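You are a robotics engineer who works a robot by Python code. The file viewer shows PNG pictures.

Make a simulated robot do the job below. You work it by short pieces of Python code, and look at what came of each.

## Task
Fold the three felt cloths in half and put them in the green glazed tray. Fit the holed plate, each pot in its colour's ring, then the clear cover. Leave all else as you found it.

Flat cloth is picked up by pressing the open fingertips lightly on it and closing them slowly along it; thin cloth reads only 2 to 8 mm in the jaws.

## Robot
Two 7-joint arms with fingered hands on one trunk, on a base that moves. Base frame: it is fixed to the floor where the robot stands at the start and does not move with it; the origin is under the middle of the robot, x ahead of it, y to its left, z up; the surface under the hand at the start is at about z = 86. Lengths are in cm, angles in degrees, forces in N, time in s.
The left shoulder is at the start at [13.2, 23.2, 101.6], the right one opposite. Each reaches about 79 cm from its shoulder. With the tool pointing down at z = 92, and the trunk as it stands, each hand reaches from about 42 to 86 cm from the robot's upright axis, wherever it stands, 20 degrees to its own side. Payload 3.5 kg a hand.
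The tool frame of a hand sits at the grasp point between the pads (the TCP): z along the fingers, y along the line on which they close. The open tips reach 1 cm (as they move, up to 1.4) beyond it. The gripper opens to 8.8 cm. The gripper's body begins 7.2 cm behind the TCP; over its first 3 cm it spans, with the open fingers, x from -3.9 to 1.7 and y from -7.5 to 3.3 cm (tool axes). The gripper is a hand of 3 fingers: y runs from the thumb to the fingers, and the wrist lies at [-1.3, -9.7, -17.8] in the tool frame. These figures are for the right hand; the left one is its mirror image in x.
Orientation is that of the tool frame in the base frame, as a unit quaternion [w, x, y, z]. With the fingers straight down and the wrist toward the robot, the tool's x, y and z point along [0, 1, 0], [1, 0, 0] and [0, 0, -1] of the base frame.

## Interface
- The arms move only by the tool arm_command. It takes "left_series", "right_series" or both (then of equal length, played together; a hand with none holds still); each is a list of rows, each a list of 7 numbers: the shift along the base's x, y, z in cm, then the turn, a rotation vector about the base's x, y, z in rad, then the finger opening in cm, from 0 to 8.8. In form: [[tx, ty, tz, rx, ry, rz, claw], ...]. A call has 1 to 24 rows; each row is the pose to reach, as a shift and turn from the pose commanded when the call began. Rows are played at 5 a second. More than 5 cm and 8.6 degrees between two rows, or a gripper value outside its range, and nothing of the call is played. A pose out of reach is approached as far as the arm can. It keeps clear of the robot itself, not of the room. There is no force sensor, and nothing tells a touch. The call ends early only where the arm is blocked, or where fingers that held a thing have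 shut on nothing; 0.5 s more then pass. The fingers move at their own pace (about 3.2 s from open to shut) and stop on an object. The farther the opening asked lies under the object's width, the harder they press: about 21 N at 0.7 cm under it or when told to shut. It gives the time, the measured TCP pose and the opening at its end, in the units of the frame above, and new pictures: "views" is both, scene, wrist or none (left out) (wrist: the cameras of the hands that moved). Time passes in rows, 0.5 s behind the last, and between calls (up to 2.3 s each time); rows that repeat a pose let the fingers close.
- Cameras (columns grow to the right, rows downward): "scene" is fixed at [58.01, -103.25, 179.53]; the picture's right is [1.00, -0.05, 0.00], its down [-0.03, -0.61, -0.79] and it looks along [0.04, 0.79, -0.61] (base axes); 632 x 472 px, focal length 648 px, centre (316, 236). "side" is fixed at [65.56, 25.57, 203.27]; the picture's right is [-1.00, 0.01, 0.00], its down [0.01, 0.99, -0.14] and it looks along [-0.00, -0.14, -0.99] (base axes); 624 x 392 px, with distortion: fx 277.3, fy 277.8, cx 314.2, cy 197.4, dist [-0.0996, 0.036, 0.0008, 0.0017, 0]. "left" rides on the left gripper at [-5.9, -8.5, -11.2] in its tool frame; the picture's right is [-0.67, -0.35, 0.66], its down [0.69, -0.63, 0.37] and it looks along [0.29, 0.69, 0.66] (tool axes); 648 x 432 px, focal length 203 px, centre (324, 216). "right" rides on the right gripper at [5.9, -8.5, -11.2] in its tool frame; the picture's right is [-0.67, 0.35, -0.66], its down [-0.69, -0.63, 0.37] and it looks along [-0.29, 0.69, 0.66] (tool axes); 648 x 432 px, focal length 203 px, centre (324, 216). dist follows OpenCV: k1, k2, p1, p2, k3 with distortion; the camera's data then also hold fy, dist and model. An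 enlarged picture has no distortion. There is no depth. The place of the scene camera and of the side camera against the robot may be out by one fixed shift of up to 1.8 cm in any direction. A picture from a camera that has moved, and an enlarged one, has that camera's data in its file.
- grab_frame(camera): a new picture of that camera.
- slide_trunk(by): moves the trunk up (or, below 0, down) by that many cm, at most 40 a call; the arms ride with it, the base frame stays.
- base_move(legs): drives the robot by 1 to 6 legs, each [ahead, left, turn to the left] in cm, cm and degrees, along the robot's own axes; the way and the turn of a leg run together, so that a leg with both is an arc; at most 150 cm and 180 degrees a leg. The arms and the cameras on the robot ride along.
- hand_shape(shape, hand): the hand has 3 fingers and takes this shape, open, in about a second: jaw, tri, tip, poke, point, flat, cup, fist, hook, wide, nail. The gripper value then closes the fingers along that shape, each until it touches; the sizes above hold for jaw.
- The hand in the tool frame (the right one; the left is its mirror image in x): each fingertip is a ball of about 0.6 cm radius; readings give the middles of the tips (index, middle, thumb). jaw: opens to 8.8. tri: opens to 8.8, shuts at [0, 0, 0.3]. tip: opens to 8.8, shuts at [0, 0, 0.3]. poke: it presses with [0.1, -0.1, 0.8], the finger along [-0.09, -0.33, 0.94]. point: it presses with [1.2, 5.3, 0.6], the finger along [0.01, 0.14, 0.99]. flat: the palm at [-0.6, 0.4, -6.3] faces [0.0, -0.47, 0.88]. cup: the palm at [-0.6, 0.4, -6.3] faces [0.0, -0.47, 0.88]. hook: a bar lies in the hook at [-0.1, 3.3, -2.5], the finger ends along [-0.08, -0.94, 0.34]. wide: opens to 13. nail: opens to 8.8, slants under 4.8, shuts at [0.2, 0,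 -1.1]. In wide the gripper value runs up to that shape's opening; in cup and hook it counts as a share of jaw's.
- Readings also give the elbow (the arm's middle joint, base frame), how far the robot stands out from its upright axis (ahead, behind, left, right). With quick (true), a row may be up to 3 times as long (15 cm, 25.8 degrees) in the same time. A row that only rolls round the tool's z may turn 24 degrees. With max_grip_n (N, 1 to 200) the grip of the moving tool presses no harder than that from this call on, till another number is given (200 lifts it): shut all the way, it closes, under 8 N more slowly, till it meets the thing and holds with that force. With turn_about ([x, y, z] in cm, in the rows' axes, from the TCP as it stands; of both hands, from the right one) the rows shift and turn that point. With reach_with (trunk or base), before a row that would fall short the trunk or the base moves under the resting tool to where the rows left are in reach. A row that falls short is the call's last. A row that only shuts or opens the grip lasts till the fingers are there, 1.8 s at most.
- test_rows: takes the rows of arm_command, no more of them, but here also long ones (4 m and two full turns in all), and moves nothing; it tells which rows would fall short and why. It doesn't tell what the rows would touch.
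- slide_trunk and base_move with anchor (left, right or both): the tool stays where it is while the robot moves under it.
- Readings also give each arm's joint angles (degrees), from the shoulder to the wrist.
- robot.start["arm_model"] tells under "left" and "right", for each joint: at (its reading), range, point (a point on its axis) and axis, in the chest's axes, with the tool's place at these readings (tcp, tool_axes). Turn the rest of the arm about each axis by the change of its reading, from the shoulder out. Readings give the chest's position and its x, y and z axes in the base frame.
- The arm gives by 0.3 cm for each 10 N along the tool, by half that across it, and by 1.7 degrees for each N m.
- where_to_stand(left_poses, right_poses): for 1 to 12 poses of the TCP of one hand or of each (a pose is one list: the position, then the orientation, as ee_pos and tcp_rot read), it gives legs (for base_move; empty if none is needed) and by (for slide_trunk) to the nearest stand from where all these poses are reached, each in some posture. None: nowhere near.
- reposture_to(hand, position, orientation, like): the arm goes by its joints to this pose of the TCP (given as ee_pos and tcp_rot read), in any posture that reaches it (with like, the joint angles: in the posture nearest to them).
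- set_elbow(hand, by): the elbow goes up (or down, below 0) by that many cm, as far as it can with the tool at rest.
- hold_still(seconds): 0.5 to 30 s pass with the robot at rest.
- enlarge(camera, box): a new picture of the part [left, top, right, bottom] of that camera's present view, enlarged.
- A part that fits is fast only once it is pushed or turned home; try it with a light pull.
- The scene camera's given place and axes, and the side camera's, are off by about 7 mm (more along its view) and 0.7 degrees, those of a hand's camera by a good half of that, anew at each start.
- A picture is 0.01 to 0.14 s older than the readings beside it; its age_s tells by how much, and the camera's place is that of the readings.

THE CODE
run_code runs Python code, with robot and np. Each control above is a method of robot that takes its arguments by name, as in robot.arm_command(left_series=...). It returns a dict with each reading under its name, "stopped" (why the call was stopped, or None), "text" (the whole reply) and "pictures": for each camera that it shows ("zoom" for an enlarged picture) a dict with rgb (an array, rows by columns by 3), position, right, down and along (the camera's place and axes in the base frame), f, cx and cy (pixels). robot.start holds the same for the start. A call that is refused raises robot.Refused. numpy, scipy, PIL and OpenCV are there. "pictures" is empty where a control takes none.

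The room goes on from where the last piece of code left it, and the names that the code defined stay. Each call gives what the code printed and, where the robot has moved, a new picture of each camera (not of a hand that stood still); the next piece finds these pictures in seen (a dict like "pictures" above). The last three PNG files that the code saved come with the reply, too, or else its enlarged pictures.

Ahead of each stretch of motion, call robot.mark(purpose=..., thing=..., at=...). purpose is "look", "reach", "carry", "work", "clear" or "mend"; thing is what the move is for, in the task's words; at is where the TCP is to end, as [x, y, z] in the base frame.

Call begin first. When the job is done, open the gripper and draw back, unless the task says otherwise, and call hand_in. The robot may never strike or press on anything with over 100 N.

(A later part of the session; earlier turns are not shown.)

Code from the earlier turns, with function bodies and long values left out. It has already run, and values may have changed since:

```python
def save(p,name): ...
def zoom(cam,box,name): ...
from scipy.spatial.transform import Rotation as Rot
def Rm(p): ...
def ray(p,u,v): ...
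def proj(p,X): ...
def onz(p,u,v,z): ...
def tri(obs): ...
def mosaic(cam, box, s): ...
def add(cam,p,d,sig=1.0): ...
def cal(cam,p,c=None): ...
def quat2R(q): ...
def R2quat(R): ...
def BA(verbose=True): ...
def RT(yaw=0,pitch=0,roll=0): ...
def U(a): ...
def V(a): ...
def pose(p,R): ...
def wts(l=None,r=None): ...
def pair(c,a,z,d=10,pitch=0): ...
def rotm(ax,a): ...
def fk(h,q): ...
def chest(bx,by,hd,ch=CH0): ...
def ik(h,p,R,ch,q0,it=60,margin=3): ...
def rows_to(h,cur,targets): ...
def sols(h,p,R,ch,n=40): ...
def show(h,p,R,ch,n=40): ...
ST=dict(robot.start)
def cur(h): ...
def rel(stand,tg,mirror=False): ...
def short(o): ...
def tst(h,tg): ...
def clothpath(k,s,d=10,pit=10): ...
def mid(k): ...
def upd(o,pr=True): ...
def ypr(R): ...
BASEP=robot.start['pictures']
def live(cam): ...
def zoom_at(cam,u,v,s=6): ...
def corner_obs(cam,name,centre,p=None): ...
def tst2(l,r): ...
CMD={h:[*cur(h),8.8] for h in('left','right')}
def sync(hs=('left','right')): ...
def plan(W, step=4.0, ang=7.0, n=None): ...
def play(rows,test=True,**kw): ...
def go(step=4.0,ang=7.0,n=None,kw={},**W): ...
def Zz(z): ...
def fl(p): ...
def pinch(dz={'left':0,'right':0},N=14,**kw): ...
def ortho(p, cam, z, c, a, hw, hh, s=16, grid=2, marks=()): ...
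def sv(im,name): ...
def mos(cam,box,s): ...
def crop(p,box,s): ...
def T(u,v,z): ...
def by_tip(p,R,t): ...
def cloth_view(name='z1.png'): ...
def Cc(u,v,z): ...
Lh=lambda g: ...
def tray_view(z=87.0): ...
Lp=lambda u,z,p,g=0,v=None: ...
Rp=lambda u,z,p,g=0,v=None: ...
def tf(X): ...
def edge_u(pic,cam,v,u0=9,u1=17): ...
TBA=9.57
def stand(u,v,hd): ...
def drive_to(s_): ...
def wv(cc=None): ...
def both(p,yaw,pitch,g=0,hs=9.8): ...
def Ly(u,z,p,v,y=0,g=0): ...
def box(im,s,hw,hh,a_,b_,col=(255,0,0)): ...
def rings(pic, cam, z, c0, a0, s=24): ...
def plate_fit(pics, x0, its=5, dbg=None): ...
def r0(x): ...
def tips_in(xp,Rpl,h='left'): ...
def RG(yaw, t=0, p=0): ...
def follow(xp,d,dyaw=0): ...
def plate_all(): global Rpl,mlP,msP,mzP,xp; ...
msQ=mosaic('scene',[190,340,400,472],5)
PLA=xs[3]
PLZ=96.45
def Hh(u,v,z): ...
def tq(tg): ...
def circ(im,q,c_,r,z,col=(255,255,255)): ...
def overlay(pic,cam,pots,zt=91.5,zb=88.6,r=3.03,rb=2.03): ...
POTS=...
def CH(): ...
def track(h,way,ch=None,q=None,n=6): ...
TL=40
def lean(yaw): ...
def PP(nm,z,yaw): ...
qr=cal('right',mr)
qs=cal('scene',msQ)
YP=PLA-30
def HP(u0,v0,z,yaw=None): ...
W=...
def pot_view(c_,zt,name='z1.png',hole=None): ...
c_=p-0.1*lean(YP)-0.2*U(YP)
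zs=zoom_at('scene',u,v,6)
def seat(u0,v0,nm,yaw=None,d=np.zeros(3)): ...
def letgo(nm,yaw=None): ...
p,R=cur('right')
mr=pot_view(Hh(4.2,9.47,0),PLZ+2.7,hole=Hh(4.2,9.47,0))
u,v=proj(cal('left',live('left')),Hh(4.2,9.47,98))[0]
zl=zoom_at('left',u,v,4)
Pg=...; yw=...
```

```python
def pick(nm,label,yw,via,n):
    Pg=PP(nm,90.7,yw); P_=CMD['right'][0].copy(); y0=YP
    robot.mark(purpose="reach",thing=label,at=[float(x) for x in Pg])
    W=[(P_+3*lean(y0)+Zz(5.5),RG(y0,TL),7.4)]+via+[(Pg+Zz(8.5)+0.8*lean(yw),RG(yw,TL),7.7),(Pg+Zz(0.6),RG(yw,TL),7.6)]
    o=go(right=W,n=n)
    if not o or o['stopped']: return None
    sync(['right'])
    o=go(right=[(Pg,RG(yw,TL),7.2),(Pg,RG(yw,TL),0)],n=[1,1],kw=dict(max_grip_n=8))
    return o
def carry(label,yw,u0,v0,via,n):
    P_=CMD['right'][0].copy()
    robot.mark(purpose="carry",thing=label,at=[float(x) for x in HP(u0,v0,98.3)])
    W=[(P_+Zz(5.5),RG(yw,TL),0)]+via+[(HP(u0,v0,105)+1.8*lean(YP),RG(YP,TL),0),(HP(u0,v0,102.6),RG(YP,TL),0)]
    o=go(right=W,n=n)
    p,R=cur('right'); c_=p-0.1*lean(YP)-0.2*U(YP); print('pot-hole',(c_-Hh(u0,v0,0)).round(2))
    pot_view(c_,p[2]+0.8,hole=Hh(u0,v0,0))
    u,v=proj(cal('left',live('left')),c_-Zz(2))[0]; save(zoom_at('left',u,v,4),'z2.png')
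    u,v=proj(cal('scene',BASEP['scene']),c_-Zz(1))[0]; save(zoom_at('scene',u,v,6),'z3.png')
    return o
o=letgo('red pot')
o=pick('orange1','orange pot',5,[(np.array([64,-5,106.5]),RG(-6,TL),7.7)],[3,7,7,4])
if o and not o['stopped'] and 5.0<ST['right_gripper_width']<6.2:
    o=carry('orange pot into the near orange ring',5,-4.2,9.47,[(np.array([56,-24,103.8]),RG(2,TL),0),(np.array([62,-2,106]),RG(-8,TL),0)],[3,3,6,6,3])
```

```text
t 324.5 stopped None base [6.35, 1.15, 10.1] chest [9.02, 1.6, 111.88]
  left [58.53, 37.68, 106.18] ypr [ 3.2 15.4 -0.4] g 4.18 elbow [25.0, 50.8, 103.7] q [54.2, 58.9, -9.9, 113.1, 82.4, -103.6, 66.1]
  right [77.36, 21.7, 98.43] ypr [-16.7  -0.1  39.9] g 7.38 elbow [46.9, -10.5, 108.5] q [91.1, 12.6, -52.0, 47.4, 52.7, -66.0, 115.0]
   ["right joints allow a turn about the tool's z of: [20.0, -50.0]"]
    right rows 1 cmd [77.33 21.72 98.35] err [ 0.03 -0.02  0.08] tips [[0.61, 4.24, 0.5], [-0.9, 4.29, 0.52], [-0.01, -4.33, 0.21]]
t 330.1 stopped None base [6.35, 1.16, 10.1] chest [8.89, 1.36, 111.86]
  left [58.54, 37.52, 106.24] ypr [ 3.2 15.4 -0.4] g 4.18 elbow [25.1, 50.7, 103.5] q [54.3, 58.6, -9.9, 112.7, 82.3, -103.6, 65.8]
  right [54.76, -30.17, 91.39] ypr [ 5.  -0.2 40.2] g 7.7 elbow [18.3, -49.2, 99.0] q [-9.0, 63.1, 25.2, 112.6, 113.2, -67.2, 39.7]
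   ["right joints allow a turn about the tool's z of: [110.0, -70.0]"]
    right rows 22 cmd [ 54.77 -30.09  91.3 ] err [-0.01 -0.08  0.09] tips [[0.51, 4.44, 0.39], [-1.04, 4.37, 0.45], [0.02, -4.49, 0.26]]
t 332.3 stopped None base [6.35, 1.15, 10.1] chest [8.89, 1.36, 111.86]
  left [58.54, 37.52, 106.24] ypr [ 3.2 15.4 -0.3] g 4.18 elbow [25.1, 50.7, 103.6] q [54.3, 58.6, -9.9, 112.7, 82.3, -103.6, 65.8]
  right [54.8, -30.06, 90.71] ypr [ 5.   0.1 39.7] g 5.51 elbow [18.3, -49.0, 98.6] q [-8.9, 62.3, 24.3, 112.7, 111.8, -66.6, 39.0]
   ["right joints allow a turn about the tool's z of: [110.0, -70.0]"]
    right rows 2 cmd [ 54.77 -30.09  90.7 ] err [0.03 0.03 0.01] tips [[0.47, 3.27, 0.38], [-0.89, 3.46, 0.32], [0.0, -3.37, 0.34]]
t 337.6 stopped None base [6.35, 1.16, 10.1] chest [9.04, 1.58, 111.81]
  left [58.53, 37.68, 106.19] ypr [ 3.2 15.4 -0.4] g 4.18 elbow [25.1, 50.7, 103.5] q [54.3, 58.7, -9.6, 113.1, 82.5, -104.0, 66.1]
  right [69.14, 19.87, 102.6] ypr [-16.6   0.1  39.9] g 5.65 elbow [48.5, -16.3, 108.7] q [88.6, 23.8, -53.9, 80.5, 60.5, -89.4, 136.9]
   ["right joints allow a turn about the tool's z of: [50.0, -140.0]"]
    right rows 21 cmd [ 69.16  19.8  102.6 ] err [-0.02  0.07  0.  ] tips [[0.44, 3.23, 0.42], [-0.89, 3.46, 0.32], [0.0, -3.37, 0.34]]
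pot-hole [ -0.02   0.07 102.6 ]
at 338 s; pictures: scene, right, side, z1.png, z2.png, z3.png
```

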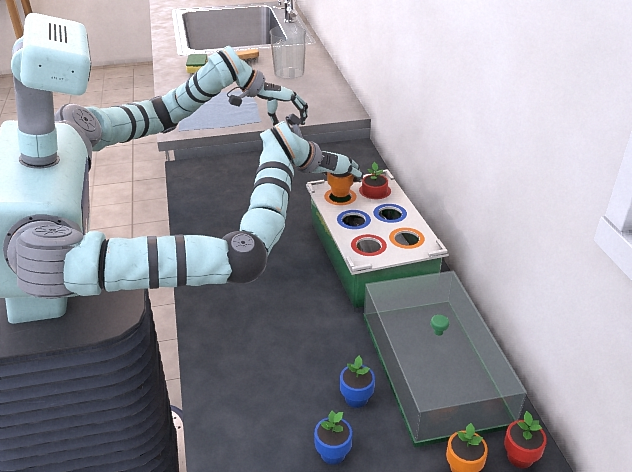

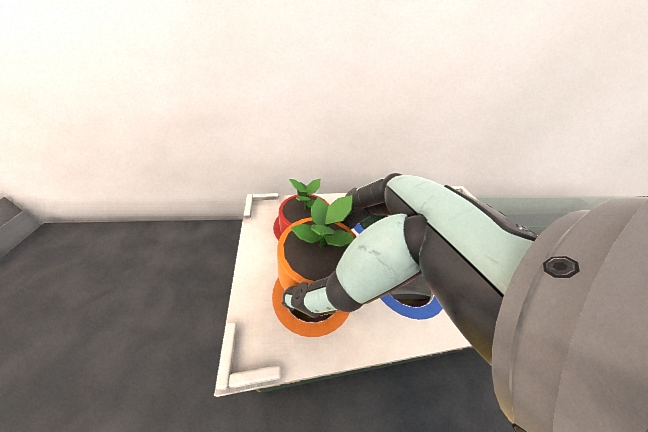

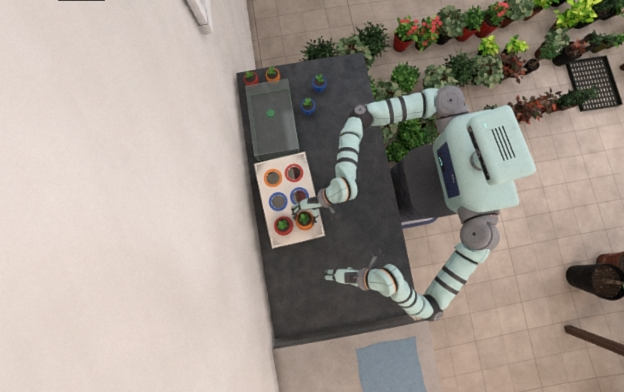

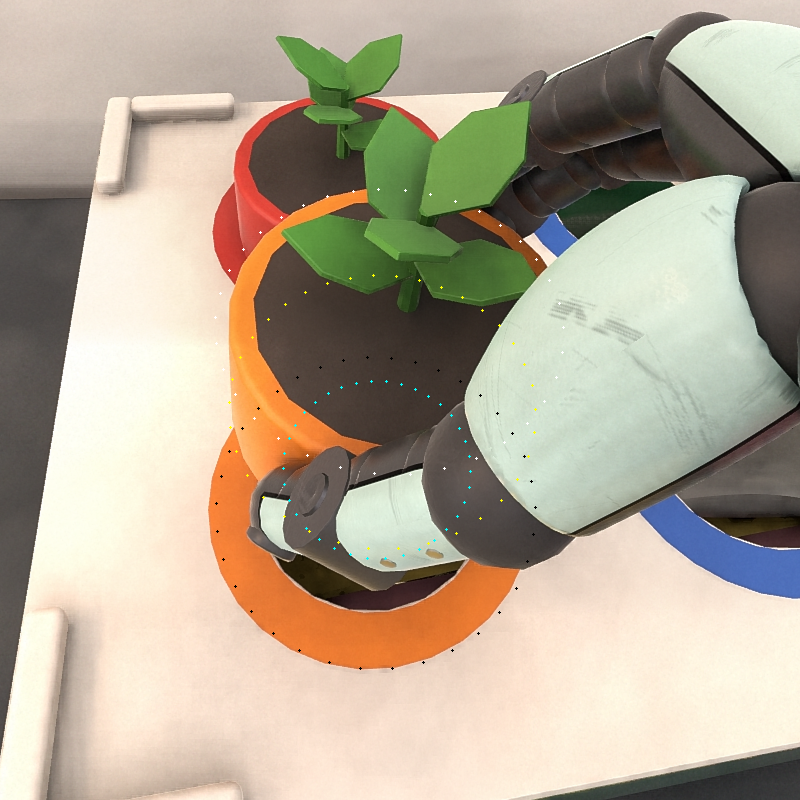

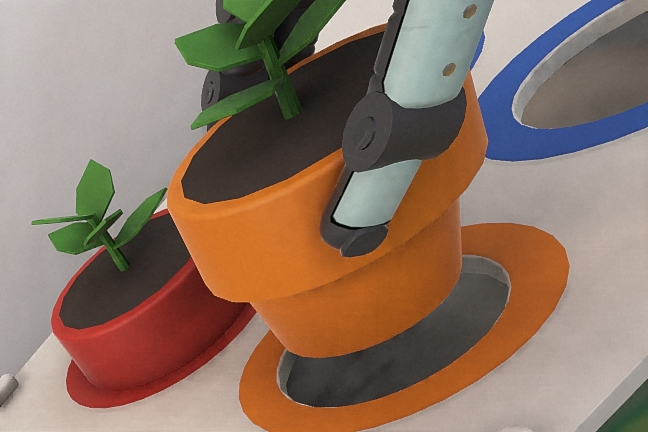

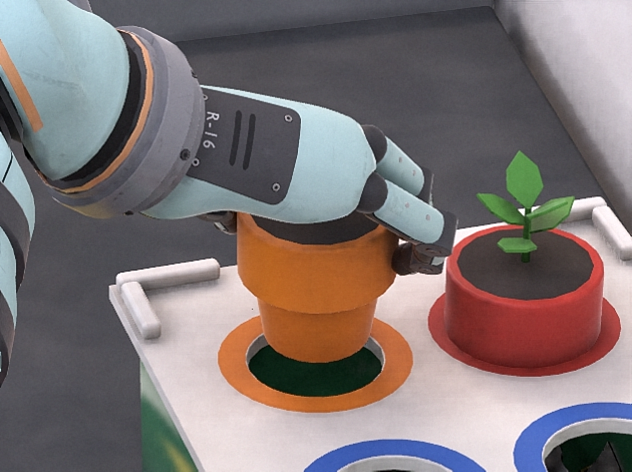

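```python
def seat(u0,v0,yaw=None,d=np.zeros(3)):
    yaw=YP if yaw is None else yaw; sync(['right']); P_=HP(u0,v0,98.3,yaw)+d
    o=go(right=[(P_+Zz(2.6),RG(yaw,TL),0),(P_,RG(yaw,TL),0)],n=[2,5])
    e=cur('right')[0]-P_; return o and not o['stopped'] and abs(e[2])<0.3
def choose(nm,yaws,u0,v0):
    p=cur('right')[0]
    for yw in yaws:
        Pg=PP(nm,90.7,yw)
        t=tst('right',[(p+3*lean(YP)+Zz(6),RG(YP,TL),7.6),(Pg+Zz(9),RG(yw,TL),7.6),(Pg,RG(yw,TL),7.6),(Pg+Zz(13),RG(yw,TL),7.6),(HP(u0,v0,105),RG(YP,TL),7),(HP(u0,v0,98.4),RG(YP,TL),7)])
        print(nm,yw,t[:120])
        if 'every row is in reach' in t: return yw
ok=seat(-4.2,9.47,d=-0.18*U(YP)-0.1*lean(YP))
if ok:
    o=letgo('orange pot'); yw=choose('blue2',(-15,-5,5,-25),4.2,0)
    o=pick('blue2','blue pot',yw,[(np.array([64,-12,105.5]),RG((YP+yw)/2,TL),7.7)],[3,7,7,4])
    if o and not o['stopped'] and 5.0<ST['right_gripper_width']<6.2:
        o=carry('blue pot into the far blue ring',yw,4.2,0,[(np.array([64,-36.5,103.5]),RG(yw,TL),0),(np.array([70,-12,106]),RG((YP+yw)/2,TL),0)],[3,3,6,6,3])
```

```text
t 339.3 stopped None base [6.35, 1.16, 10.1] chest [9.01, 1.59, 111.82]
  left [58.5, 37.7, 106.21] ypr [ 3.2 15.5 -0.4] g 4.18 elbow [25.1, 50.7, 103.5] q [54.3, 58.7, -9.6, 113.1, 82.5, -104.0, 66.1]
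  right [69.0, 19.91, 98.41] ypr [-16.5   0.   40. ] g 5.69 elbow [48.1, -16.6, 106.2] q [84.4, 22.9, -55.8, 80.8, 55.0, -85.8, 137.4]
   ["right joints allow a turn about the tool's z of: [50.0, -140.0]"]
    right rows 7 cmd [69.01 19.94 98.3 ] err [-0.01 -0.03  0.11] tips [[0.44, 3.23, 0.42], [-0.89, 3.46, 0.32], [0.0, -3.37, 0.34]]
t 340.6 stopped None base [6.35, 1.15, 10.1] chest [9.03, 1.58, 111.81]
  left [58.52, 37.69, 106.19] ypr [ 3.2 15.4 -0.4] g 4.18 elbow [25.1, 50.7, 103.5] q [54.3, 58.7, -9.6, 113.1, 82.5, -104.0, 66.1]
  right [69.0, 19.94, 98.23] ypr [-16.6   0.1  39.9] g 7.42 elbow [48.0, -16.5, 106.1] q [84.3, 22.8, -55.9, 80.7, 54.8, -85.8, 137.4]
   ["right joints allow a turn about the tool's z of: [50.0, -140.0]"]
    right rows 1 cmd [69.01 19.94 98.3 ] err [-0.01 -0.   -0.07] tips [[0.47, 4.24, 0.4], [-0.87, 4.22, 0.38], [0.03, -4.28, 0.27]]
blue2 -15 every row is in reach
NOT PLAYED: right hand would fall short: row 23 (row 23: joint 3, 5 at its end (1 is at the shoulder); short by 2.6 cm and 0.0 degrees; another posture of the arm reaches the last pose; )
at 341 s; pictures: scene, right, side
```

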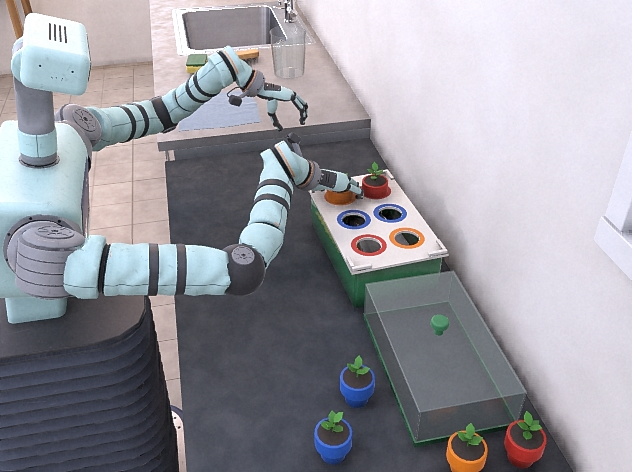

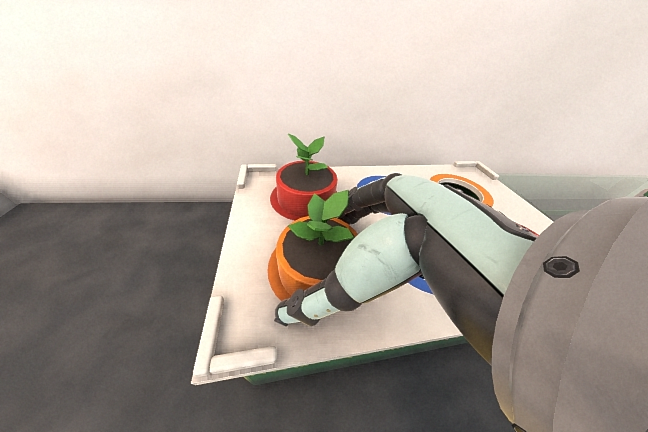

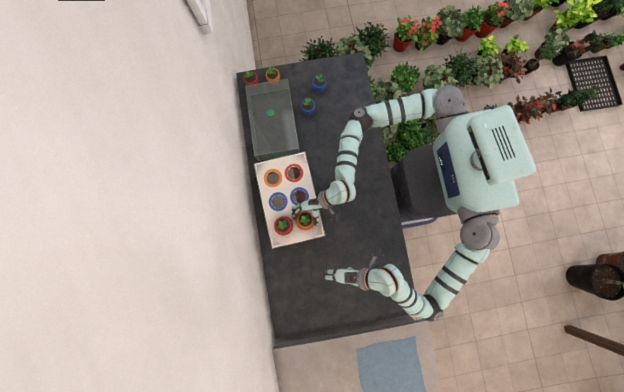

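```python
def sim(h,way,q=None,start=None,ch=None,pr=True):
    ch=ch or CH(); q=np.array(ST[h+'_joint angles'],float) if q is None else np.array(q,float); p0,Ra=start or cur(h); mx=0; em=0; lo=999; jm=0
    for p,R,*_ in way:
        rv=Rot.from_matrix(R@Ra.T).as_rotvec(); n=max(2,int(np.linalg.norm(p-p0)/1.5),int(np.degrees(np.linalg.norm(rv))/3))
        for k in range(1,n+1):
            q1,e,pts=ik(h,p0+(p-p0)*k/n,Rot.from_rotvec(rv*k/n).as_matrix()@Ra,ch,q); jm=max(jm,np.abs(q1-q).max()); q=q1; mx=max(mx,q[1]); em=max(em,e); lo=min(lo,pts[3][2])
        if pr: print('  ',np.round(p,0),'e %.1f'%e,'q',q.round(0),'elbow',pts[3].round(0),'wrist',pts[5].round(0))
        p0,Ra=p,R
    return q,round(mx),round(em,1),round(lo),round(jm)
p1=HP(4.2,9.47,98.4); Pg=PP('orange1',90.7,5)
print(sim('right',[(p1+3*lean(YP)+Zz(5.5),RG(YP,TL)),(np.array([64,-5,106.5]),RG(-6,TL)),(Pg+Zz(8.5),RG(5,TL)),(Pg,RG(5,TL)),(Pg+Zz(12),RG(5,TL)),(np.array([62,-2,106]),RG(-8,TL)),(HP(-4.2,9.47,98.3),RG(YP,TL))],q=[91.1,12.6,-52,47.4,52.7,-66,115],start=(p1,RG(YP,TL)))[1:])
p=cur('right')[0]
for yw in(-35,-25,-15,0,15,30):
    Pg=PP('blue2',90.7,yw)
    way=[(p+3*lean(YP)+Zz(5.5),RG(YP,TL),7.4),(np.array([64,-12,104]),RG((YP+yw)/2,TL),7.4),(Pg+Zz(8.5),RG(yw,TL),7.4),(Pg,RG(yw,TL),7.4),(Pg+Zz(11),RG(yw,TL),7.4),(np.array([70,-12,105]),RG((YP+yw)/2,TL),7.4),(HP(4.2,0,104),RG(YP,TL),7.4),(HP(4.2,0,98.3),RG(YP,TL),7.4)]
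    r=sim('right',way,pr=False); print(yw,r[0].round(0),r[1:],tst('right',way)[:110])
```

```text
[ 76.  19. 104.] e 0.0 q [ 92.  19. -49.  58.  59. -76. 117.] elbow [ 48. -13. 110.] wrist [ 64.  10. 117.]
   [ 64.  -5. 106.] e 0.0 q [ 64.  67. -30. 117.  85. -82. 113.] elbow [ 41. -40. 108.] wrist [ 53. -16. 119.]
   [ 55. -30.  99.] e 0.0 q [-12.  74.  33. 114. 122. -68.  46.] elbow [ 19. -51. 105.] wrist [ 46. -43. 112.]
   [ 55. -30.  91.] e 0.0 q [-10.  65.  23. 112. 113. -63.  37.] elbow [ 18. -49. 100.] wrist [ 46. -43. 104.]
   [ 55. -30. 103.] e 0.0 q [-12.  78.  38. 113. 126. -70.  49.] elbow [ 20. -51. 107.] wrist [ 46. -43. 116.]
   [ 62  -2 106] e 0.0 q [ 69.  66. -38. 122.  81. -84. 125.] elbow [ 43. -39. 110.] wrist [ 51. -13. 119.]
   [69. 20. 98.] e 0.0 q [ 84.  22. -55.  79.  54. -85. 136.] elbow [ 48. -16. 106.] wrist [ 56.  11. 111.]
(104, np.float64(0.0), 100, 17)
-35 [-63. 144.  89. 102.  49. -31. 136.] (144, np.float64(21.4), 107, 17) every row is in reach
-25 [ 95.  32. -75.  61.  68. -55. 119.] (123, np.float64(0.2), 107, 31) every row is in reach
-15 [ 112.   32. -109.   61.   81.  -36.  127.] (119, np.float64(1.6), 107, 22) every row is in reach
0 [ 85.  27. -52.  61.  58. -66. 112.] (99, np.float64(0.0), 105, 7) every row is in reach
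15 [ 85.  27. -52.  61.  58. -66. 112.] (89, np.float64(0.0), 103, 6) every row is in reach
30 [ 85.  27. -53.  61.  58. -65. 112.] (83, np.float64(0.0), 104, 6) every row is in reach
at 341 s; pictures: scene, side
```

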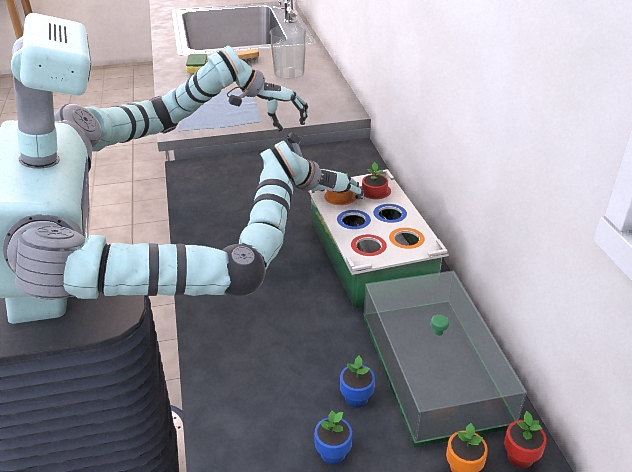

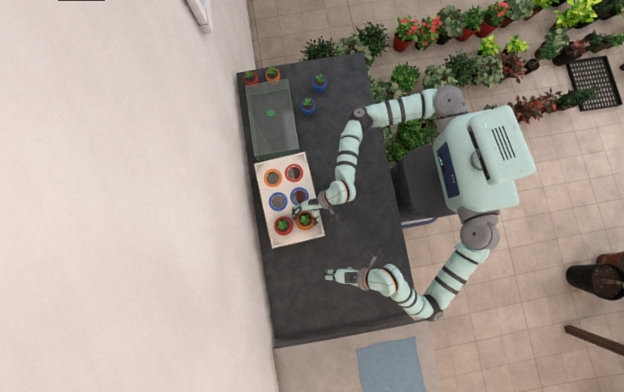

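```python
yw=15
o=pick('blue2','blue pot',yw,[(np.array([63,-12,104]),RG(2,TL),7.7)],[3,7,7,4])
if o and not o['stopped'] and 5.0<ST['right_gripper_width']<6.2:
    o=carry('blue pot into the far blue ring',yw,4.2,0,[(np.array([64,-37,103.2]),RG(yw,TL),0),(np.array([71,-13,105]),RG(0,TL),0)],[3,3,6,6,3])
```

```text
t 345.8 stopped None base [6.35, 1.15, 10.1] chest [8.91, 1.34, 111.92]
  left [58.53, 37.49, 106.26] ypr [ 3.2 15.4 -0.3] g 4.18 elbow [25.1, 50.7, 103.5] q [54.1, 58.5, -9.7, 112.8, 82.2, -103.8, 65.8]
  right [63.14, -40.32, 91.24] ypr [14.7 -0.1 40. ] g 7.85 elbow [28.7, -48.3, 103.1] q [18.3, 73.0, 4.6, 67.4, 142.0, -85.2, 10.0]
   ["right joints allow a turn about the tool's z of: [130.0, -40.0]"]
    right rows 23 cmd [ 63.17 -40.15  91.3 ] err [-0.03 -0.17 -0.06] tips [[0.47, 4.42, 0.39], [-0.91, 4.41, 0.3], [0.0, -4.55, 0.3]]
t 348.7 stopped None base [6.35, 1.15, 10.1] chest [8.93, 1.33, 111.92]
  left [58.55, 37.49, 106.24] ypr [ 3.2 15.4 -0.3] g 4.18 elbow [25.1, 50.7, 103.5] q [54.1, 58.5, -9.7, 112.8, 82.2, -103.8, 65.8]
  right [63.17, -40.03, 90.72] ypr [15.3 -0.2 40. ] g 5.44 elbow [28.8, -48.1, 102.8] q [18.6, 72.4, 4.2, 67.3, 141.7, -85.3, 9.5]
   ["right joints allow a turn about the tool's z of: [140.0, -40.0]"]
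    right rows 2 cmd [ 63.17 -40.15  90.7 ] err [0.   0.12 0.02] tips [[0.46, 3.1, 0.39], [-0.94, 3.2, 0.3], [0.03, -3.46, 0.28]]
t 353.9 stopped None base [6.35, 1.15, 10.1] chest [9.03, 1.55, 111.92]
  left [58.52, 37.68, 106.2] ypr [ 3.2 15.4 -0.4] g 4.18 elbow [25.0, 50.7, 103.5] q [54.1, 58.6, -9.6, 113.1, 82.4, -103.9, 66.0]
  right [79.55, 12.88, 102.65] ypr [-16.6   0.1  39.9] g 5.58 elbow [48.7, -18.2, 109.4] q [88.1, 27.4, -48.6, 61.5, 61.4, -71.7, 111.1]
   ["right joints allow a turn about the tool's z of: [40.0, -40.0]"]
    right rows 23 cmd [ 79.51  12.5  102.6 ] err [0.04 0.38 0.05] tips [[0.46, 3.1, 0.39], [-0.94, 3.2, 0.3], [-0.02, -3.32, 0.34]]
pot-hole [  0.04   0.38 102.65]
at 354 s; pictures: scene, right, side, z1.png, z2.png, z3.png
```

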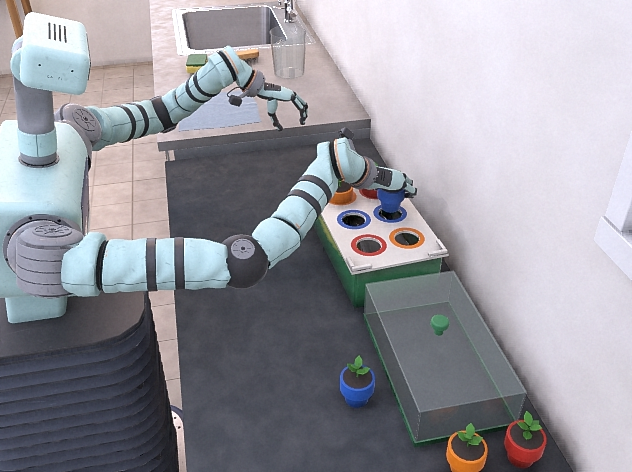

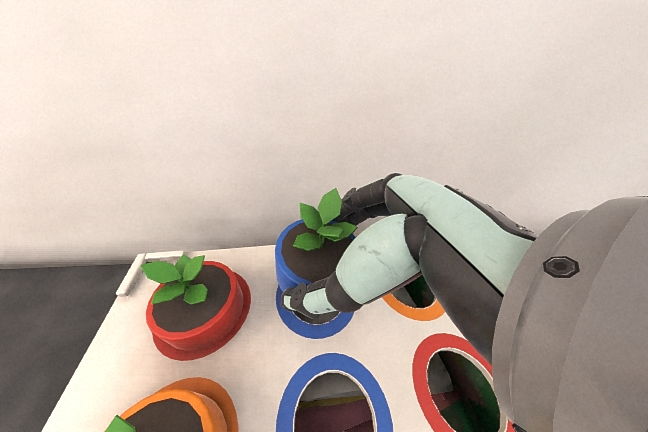

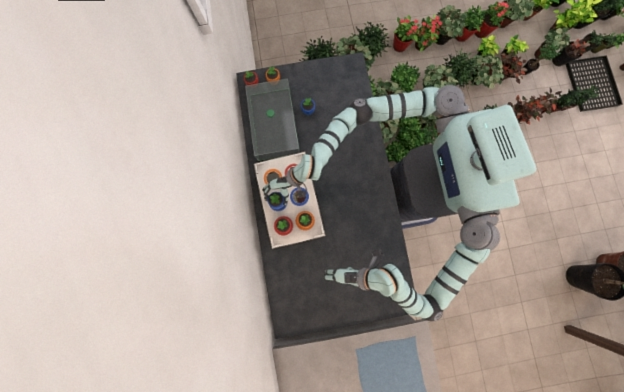

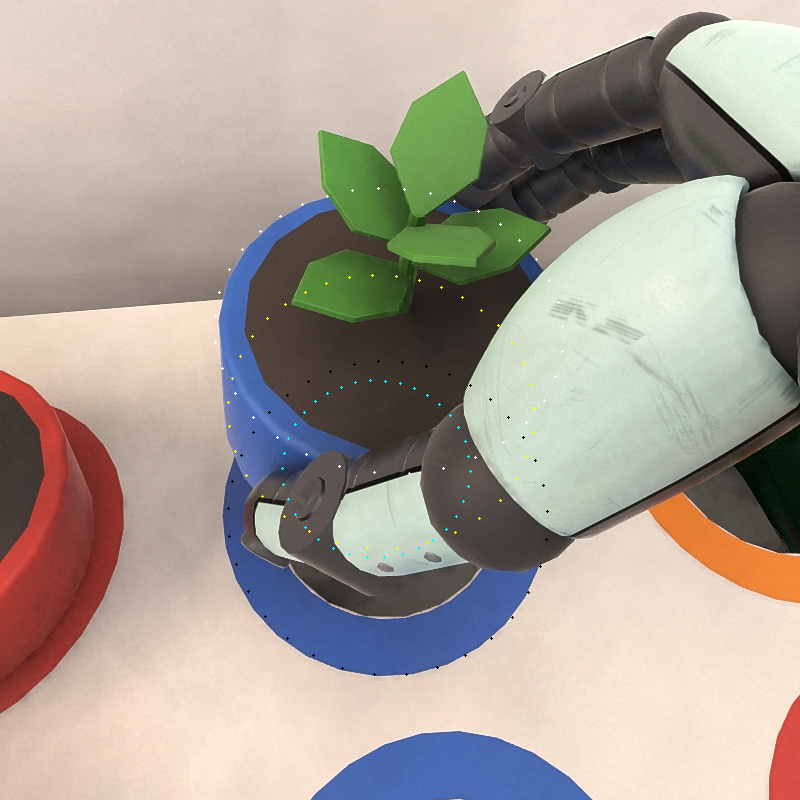

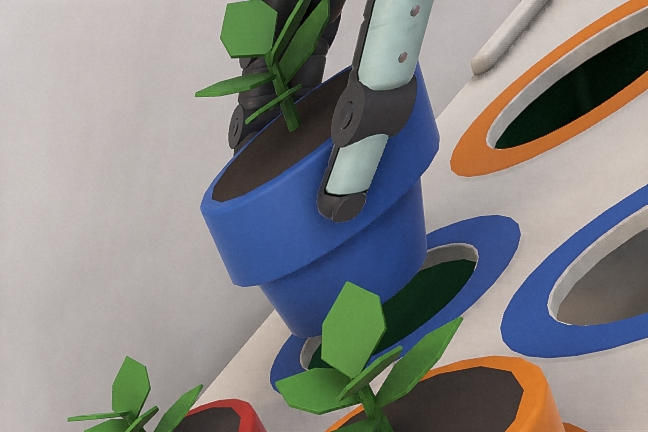

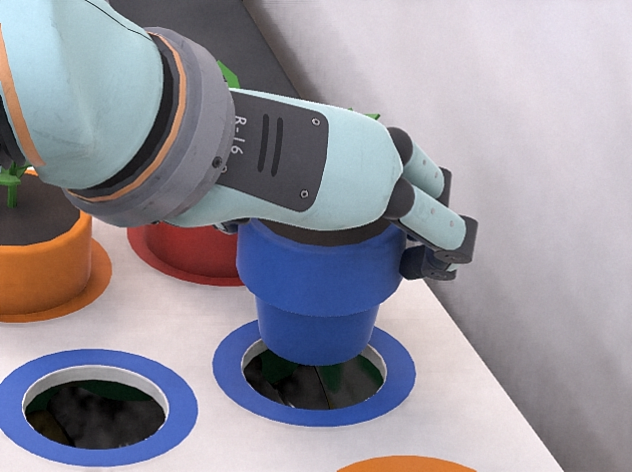

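```python
ok=seat(4.2,0,d=-0.05*U(YP)-0.08*lean(YP))
if ok: o=letgo('blue pot')
p=cur('right')[0]
def options(nm,u0,v0,yaws,via1,via2):
    p=cur('right')[0]
    for yw in yaws:
        Pg=PP(nm,90.7,yw)
        way=[(p+3*lean(YP)+Zz(5.5),RG(YP,TL),7.4),(via1,RG((YP+yw)/2,TL),7.4),(Pg+Zz(8.5),RG(yw,TL),7.4),(Pg,RG(yw,TL),7.4),(Pg+Zz(11),RG(yw,TL),7.4),(via2,RG((YP+yw)/2,TL),7.4),(HP(u0,v0,104),RG(YP,TL),7.4),(HP(u0,v0,98.3),RG(YP,TL),7.4)]
        r=sim('right',way,pr=False); print(yw,r[0].round(0),r[1:],tst('right',way)[:110])
options('blue1',-4.2,0,(-15,-5,5,15,25),np.array([72,-11,104]),np.array([69,-11,104]))
```

```text
t 355.6 stopped None base [6.35, 1.15, 10.1] chest [9.02, 1.56, 111.92]
  left [58.53, 37.68, 106.2] ypr [ 3.2 15.4 -0.4] g 4.18 elbow [25.0, 50.7, 103.6] q [54.1, 58.6, -9.6, 113.1, 82.3, -103.8, 66.0]
  right [79.45, 12.6, 98.38] ypr [-16.6  -0.   40.3] g 5.26 elbow [48.4, -18.9, 106.9] q [83.5, 27.0, -49.6, 62.7, 56.7, -67.4, 111.8]
   ["right joints allow a turn about the tool's z of: [40.0, -40.0]"]
    right rows 7 cmd [79.48 12.59 98.3 ] err [-0.03  0.01  0.08] tips [[0.47, 3.06, 0.32], [-0.94, 3.2, 0.3], [0.09, -3.44, 0.17]]
t 357.3 stopped None base [6.35, 1.15, 10.1] chest [9.01, 1.55, 111.92]
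  left [58.52, 37.68, 106.19] ypr [ 3.2 15.4 -0.4] g 4.18 elbow [25.0, 50.7, 103.5] q [54.1, 58.6, -9.6, 113.1, 82.3, -103.8, 65.9]
  right [79.5, 12.36, 98.33] ypr [-16.6  -0.   40.3] g 7.24 elbow [48.4, -19.0, 106.8] q [83.3, 27.3, -49.5, 62.8, 56.8, -67.4, 111.5]
   ["right joints allow a turn about the tool's z of: [40.0, -40.0]"]
    right rows 1 cmd [79.48 12.59 98.3 ] err [ 0.02 -0.23  0.03] tips [[0.47, 4.29, 0.31], [-0.85, 4.16, 0.31], [0.05, -4.44, 0.19]]
-15 [ 77.  36. -51.  90.  58. -82. 130.] (96, np.float64(0.0), 105, 5) every row is in reach
-5 [ 77.  36. -52.  90.  58. -82. 130.] (89, np.float64(0.0), 105, 5) every row is in reach
5 [ 77.  36. -52.  90.  58. -82. 131.] (83, np.float64(0.0), 103, 5) every row is in reach
15 [ 78.  37. -52.  90.  58. -82. 131.] (78, np.float64(0.0), 102, 5) every row is in reach
25 [ 78.  37. -52.  90.  58. -82. 131.] (74, np.float64(0.0), 102, 6) every row is in reach
at 357 s; pictures: scene, right, side
```

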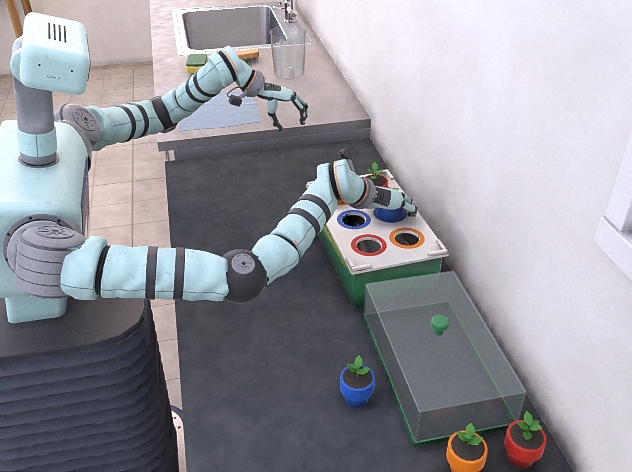

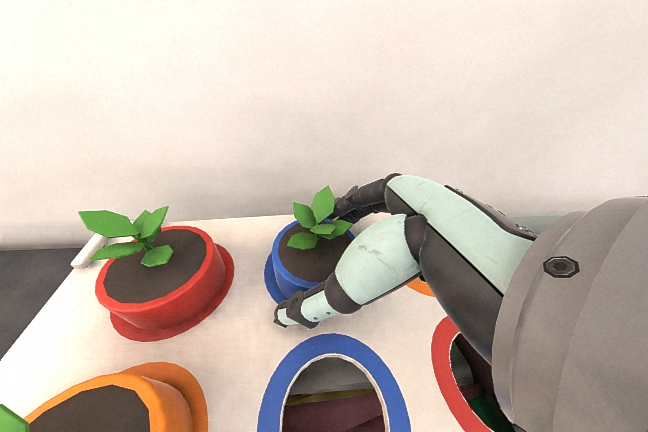

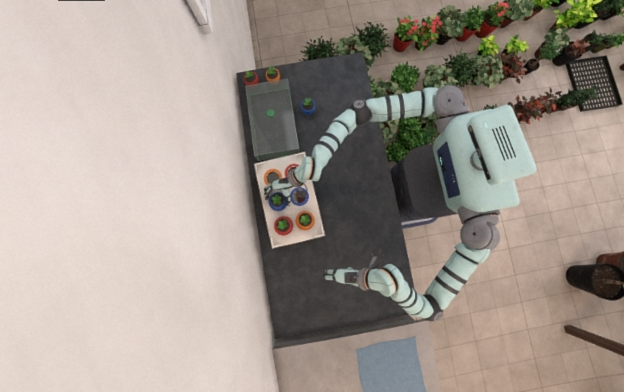

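```python
yw=-13
o=pick('blue1','blue pot',yw,[(np.array([72,-11,104]),RG(-15,TL),7.6)],[3,5,5,4])
if o and not o['stopped'] and 5.0<ST['right_gripper_width']<6.2:
    o=carry('blue pot into the near blue ring',yw,-4.2,0,[(np.array([68,-25.5,102.3]),RG(yw,TL),0),(np.array([69,-9,104.8]),RG(-15,TL),0)],[3,3,5,5,3])
```

```text
t 362.1 stopped None base [6.35, 1.15, 10.1] chest [8.95, 1.36, 111.87]
  left [58.55, 37.52, 106.23] ypr [ 3.2 15.4 -0.3] g 4.18 elbow [25.1, 50.7, 103.5] q [54.2, 58.5, -9.7, 112.8, 82.3, -103.8, 65.8]
  right [68.03, -29.39, 91.21] ypr [-12.9  -0.   40.5] g 7.52 elbow [29.0, -49.3, 109.4] q [22.7, 87.2, -22.2, 98.5, 96.3, -31.6, 59.6]
   ["right joints allow a turn about the tool's z of: [100.0, 0.0]"]
    right rows 19 cmd [ 68.06 -29.13  91.3 ] err [-0.03 -0.26 -0.09] tips [[0.44, 4.34, 0.35], [-0.93, 4.38, 0.3], [0.01, -4.48, 0.22]]
t 363.8 stopped None base [6.35, 1.15, 10.1] chest [8.94, 1.37, 111.87]
  left [58.54, 37.52, 106.24] ypr [ 3.2 15.4 -0.3] g 4.18 elbow [25.1, 50.7, 103.5] q [54.2, 58.5, -9.7, 112.8, 82.3, -103.8, 65.8]
  right [68.08, -29.18, 90.81] ypr [-12.7   0.1  40. ] g 5.44 elbow [29.2, -49.2, 109.1] q [23.3, 86.6, -22.9, 98.6, 94.5, -31.9, 60.9]
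   ["right joints allow a turn about the tool's z of: [100.0, 0.0]"]
    right rows 2 cmd [ 68.06 -29.13  90.7 ] err [ 0.02 -0.05  0.11] tips [[0.46, 3.19, 0.22], [-0.89, 3.27, 0.28], [-0.03, -3.27, 0.27]]
t 368.7 stopped None base [6.35, 1.16, 10.1] chest [9.03, 1.53, 111.87]
  left [58.53, 37.65, 106.2] ypr [ 3.2 15.4 -0.4] g 4.18 elbow [25.0, 50.7, 103.5] q [54.2, 58.6, -9.6, 113.0, 82.4, -103.9, 66.0]
  right [71.32, 10.63, 102.65] ypr [-16.7  -0.2  39.7] g 5.36 elbow [48.4, -24.5, 108.0] q [82.1, 37.9, -50.2, 91.0, 64.5, -86.9, 131.2]
   ["right joints allow a turn about the tool's z of: [40.0, -60.0]"]
    right rows 19 cmd [ 71.33  10.58 102.6 ] err [-0.01  0.05  0.05] tips [[0.42, 3.17, 0.34], [-0.89, 3.27, 0.28], [-0.07, -3.45, 0.27]]
pot-hole [ -0.01   0.05 102.65]
at 369 s; pictures: scene, right, side, z1.png, z2.png, z3.png
```

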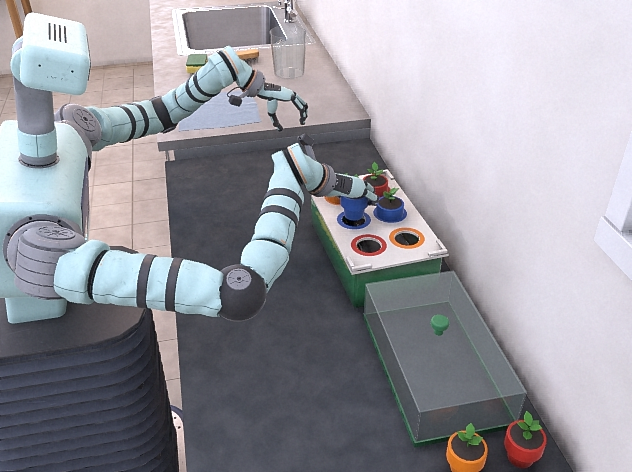

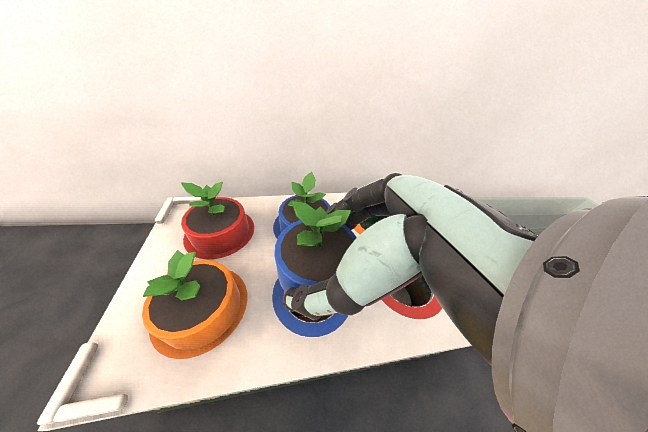

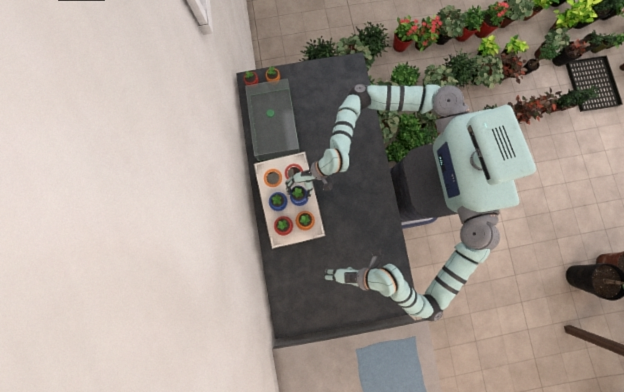

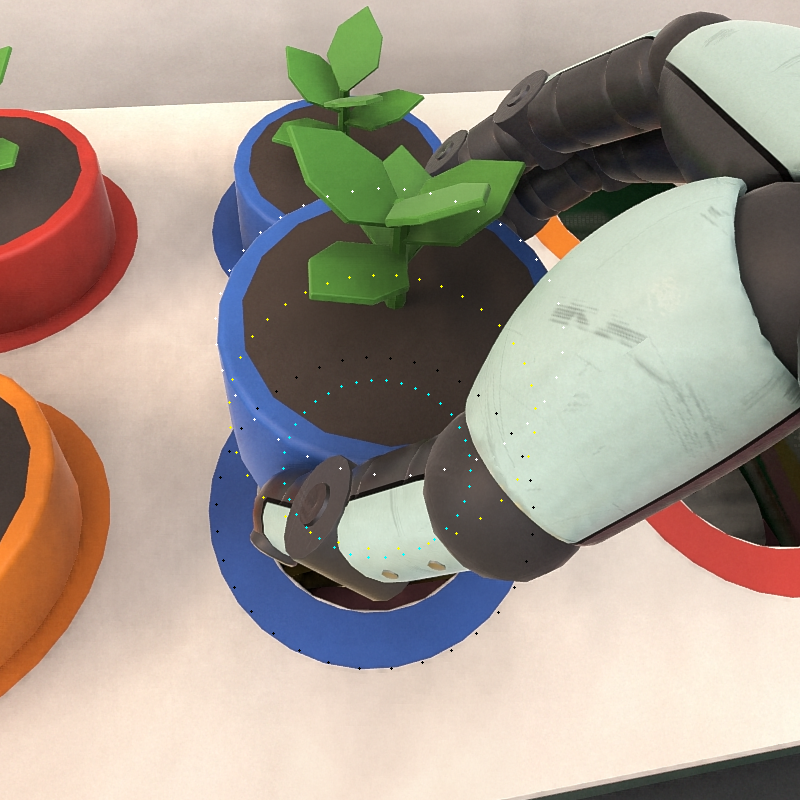

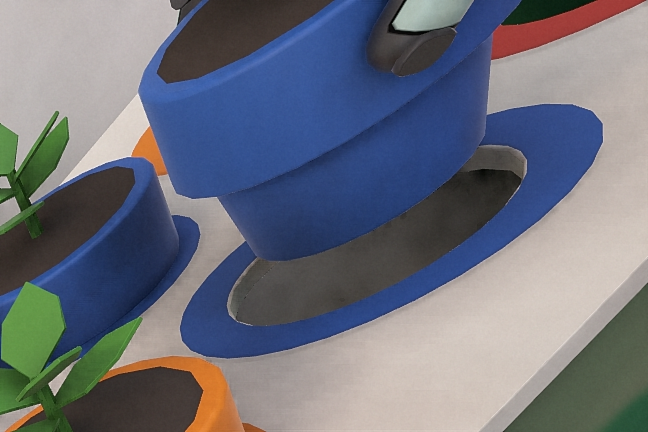

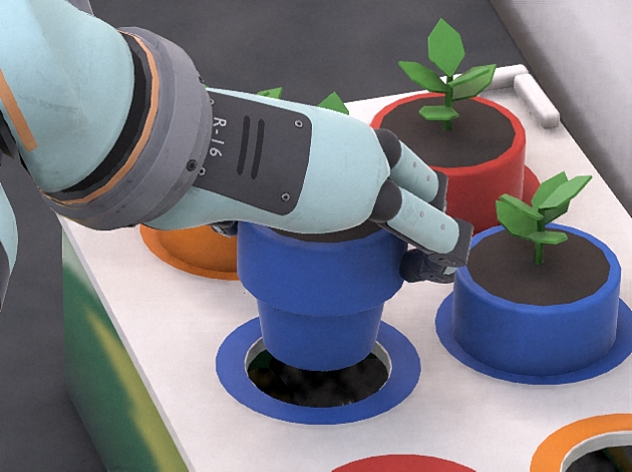

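```python
ok=seat(-4.2,0,d=-0.03*U(YP)-0.06*lean(YP))
if ok: o=letgo('blue pot')
def handpts(g):
    h=g/2+0.6; P_=[]
    for x in(0.5,-0.9): P_+= [(x,h,0.3,0.6)]
    P_+=[(0,-h,0.3,0.6)]
    for z,dy in((-1.2,0.45),(-2.8,0.6),(-4.5,0.2)):
        for x in(1.1,-1.5): P_.append((x*(0.75 if z>-2 else 1),h+dy,z,0.85))
    for z,dy,r in((-1.3,0.1,0.9),(-3.2,-0.1,0.95),(-5,-0.8,1.4)): P_.append((0,-h-dy,z,r))
    for x in(-3.4,1.2):
        for y in np.linspace(-7,2.8,6):
            for z in(-7.7,-9.7): P_.append((x,y,z,0.5))
    ax=np.array([0,0.6,0.8]); e2=np.array([0,0.8,-0.6])
    for d in(4,6,8,10):
        for th in np.linspace(0,2*np.pi,12,endpoint=False): P_.append((*(np.array([-1.3,-9.7,-17.8])+d*ax+3.3*(np.cos(th)*np.array([1,0,0])+np.sin(th)*e2)),0.5))
    P_+=[(-1.3,-9.7,-17.8,6.0),(5.9,-8.5,-11.2,2.2)]
    return np.array(P_)
CVc=np.array([83.04,-22.81,0]); CVa=9.25
def dbox(X,c_,ang,hu,hv,z1):
    d=X-c_; e=np.c_[np.abs(d@U(ang))-hu,np.abs(d@V(ang))-hv,X[:,2]-z1]; return np.linalg.norm(np.maximum(e,0),axis=1)+np.minimum(e.max(1),0)
def dcyl(X,c_,r,z1):
    e=np.c_[np.hypot(X[:,0]-c_[0],X[:,1]-c_[1])-r,X[:,2]-z1]; return np.linalg.norm(np.maximum(e,0),axis=1)+np.minimum(e.max(1),0)
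def clear(p,R,g,others=()):
    Hp=handpts(g); X=Hp[:,:3]@R.T+p; r=Hp[:,3]
    dc=dbox(X,CVc,CVa,9.3,15.8,94.9)-r; out={'cover':(dc.min().round(1),Hp[dc.argmin(),:3].round(1).tolist()),'wall':(91.9-X@U(TBA)-r).min().round(1),'table':(X[:,2]-r-86).min().round(1)}
    for nm in others: out[nm]=min((dcyl(X,POTS[nm],3,91.5)-r).min(),(dcyl(X,POTS[nm],2.3,96.3)-r).min()).round(1)
    return out
for yw in(-50,-40,-30,-20,-10,0): print('orange2',yw,clear(PP('orange2',90.7,yw),RG(yw,TL),7.4,['red2']))
for t in(30,40,50):
    for yw in(-70,-60,-50,-40,-30): print('red2',t,yw,clear(PP('red2',90.7,yw),RG(yw,t),7.4))
options('orange2',4.2,-9.47,(-45,-35,-25,-15),np.array([77,-17,105]),np.array([82,-20,105]))
```

```text
t 370.5 stopped None base [6.35, 1.15, 10.1] chest [8.99, 1.51, 111.87]
  left [58.5, 37.64, 106.22] ypr [ 3.2 15.5 -0.4] g 4.18 elbow [25.0, 50.7, 103.5] q [54.2, 58.6, -9.6, 113.0, 82.4, -103.9, 66.0]
  right [71.38, 10.6, 98.41] ypr [-16.7  -0.2  39.9] g 5.44 elbow [47.9, -24.8, 105.5] q [77.6, 36.8, -51.7, 90.9, 58.5, -82.7, 131.0]
   ["right joints allow a turn about the tool's z of: [50.0, -150.0]"]
    right rows 7 cmd [71.32 10.64 98.3 ] err [ 0.06 -0.04  0.11] tips [[0.43, 3.16, 0.42], [-0.89, 3.27, 0.28], [0.07, -3.4, 0.29]]
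t 371.7 stopped None base [6.35, 1.16, 10.1] chest [9.01, 1.53, 111.87]
  left [58.52, 37.66, 106.21] ypr [ 3.2 15.4 -0.4] g 4.18 elbow [25.0, 50.7, 103.5] q [54.2, 58.6, -9.6, 113.0, 82.4, -103.9, 66.0]
  right [71.31, 10.64, 98.38] ypr [-16.7   0.3  39.9] g 7.38 elbow [47.9, -24.8, 105.4] q [77.5, 36.8, -51.8, 91.3, 57.9, -82.9, 131.3]
   ["right joints allow a turn about the tool's z of: [50.0, -150.0]"]
    right rows 1 cmd [71.32 10.64 98.3 ] err [-0.01 -0.    0.08] tips [[0.52, 4.22, 0.53], [-0.9, 4.1, 0.35], [0.0, -4.27, 0.28]]
orange2 -50 {'cover': (np.float64(0.6), [0.0, -4.3, 0.3]), 'wall': np.float64(13.5), 'table': np.float64(3.3), 'red2': np.float64(4.2)}
orange2 -40 {'cover': (np.float64(1.1), [0.0, -4.3, 0.3]), 'wall': np.float64(12.9), 'table': np.float64(3.3), 'red2': np.float64(3.4)}
orange2 -30 {'cover': (np.float64(1.6), [0.0, -4.3, 0.3]), 'wall': np.float64(12.3), 'table': np.float64(3.3), 'red2': np.float64(2.8)}
orange2 -20 {'cover': (np.float64(2.2), [0.0, -4.3, 0.3]), 'wall': np.float64(11.8), 'table': np.float64(3.3), 'red2': np.float64(2.3)}
orange2 -10 {'cover': (np.float64(2.9), [0.0, -4.3, 0.3]), 'wall': np.float64(11.4), 'table': np.float64(3.3), 'red2': np.float64(1.7)}
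orange2 0 {'cover': (np.float64(3.6), [0.0, -4.3, 0.3]), 'wall': np.float64(11.2), 'table': np.float64(3.3), 'red2': np.float64(1.3)}
red2 30 -70 {'cover': (np.float64(0.2), [0.0, -4.4, -1.3]), 'wall': np.float64(5.1), 'table': np.float64(3.4)}
red2 30 -60 {'cover': (np.float64(0.5), [0.0, -4.4, -1.3]), 'wall': np.float64(4.4), 'table': np.float64(3.4)}
red2 30 -50 {'cover': (np.float64(0.9), [0.0, -4.3, 0.3]), 'wall': np.float64(3.7), 'table': np.float64(3.4)}
red2 30 -40 {'cover': (np.float64(1.4), [0.0, -4.3, 0.3]), 'wall': np.float64(3.0), 'table': np.float64(3.4)}
red2 30 -30 {'cover': (np.float64(1.9), [0.0, -4.3, 0.3]), 'wall': np.float64(2.5), 'table': np.float64(3.4)}
red2 40 -70 {'cover': (np.float64(-0.7), [-3.4, -7.0, -7.7]), 'wall': np.float64(5.1), 'table': np.float64(3.3)}
red2 40 -60 {'cover': (np.float64(0.6), [0.0, -4.4, -1.3]), 'wall': np.float64(4.4), 'table': np.float64(3.3)}
red2 40 -50 {'cover': (np.float64(0.9), [0.0, -4.3, 0.3]), 'wall': np.float64(3.8), 'table': np.float64(3.3)}
red2 40 -40 {'cover': (np.float64(1.3), [0.0, -4.3, 0.3]), 'wall': np.float64(3.2), 'table': np.float64(3.3)}
red2 40 -30 {'cover': (np.float64(1.9), [0.0, -4.3, 0.3]), 'wall': np.float64(2.6), 'table': np.float64(3.3)}
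red2 50 -70 {'cover': (np.float64(-0.6), [-3.4, -7.0, -7.7]), 'wall': np.float64(5.2), 'table': np.float64(3.2)}
red2 50 -60 {'cover': (np.float64(0.4), [-1.3, -9.7, -17.8]), 'wall': np.float64(4.5), 'table': np.float64(3.2)}
red2 50 -50 {'cover': (np.float64(0.9), [0.0, -4.3, 0.3]), 'wall': np.float64(3.8), 'table': np.float64(3.2)}
red2 50 -40 {'cover': (np.float64(1.3), [0.0, -4.3, 0.3]), 'wall': np.float64(3.3), 'table': np.float64(3.2)}
red2 50 -30 {'cover': (np.float64(1.8), [0.0, -4.3, 0.3]), 'wall': np.float64(2.8), 'table': np.float64(3.2)}
-45 [ 79.  38. -47.  66.  63. -64. 102.] (76, np.float64(0.0), 105, 5) every row is in reach
-35 [ 79.  38. -47.  66.  63. -63. 102.] (75, np.float64(0.0), 105, 6) every row is in reach
-25 [ 90.  44. -71.  67.  71. -51. 109.] (76, np.float64(0.7), 106, 19) right hand would fall short: row 3, 4, 5 (row 3: the arm is stretched; short by 0.3 cm and 0.0 degrees; anothe
-15 [ 99.  15.  -7.   5.  51. -59.  56.] (72, np.float64(6.3), 105, 16) right hand would fall short: row 3, 4, 5 (row 3: the arm is stretched; short by 3.9 cm and 0.0 degrees; anothe
at 372 s; pictures: scene, right, side
```

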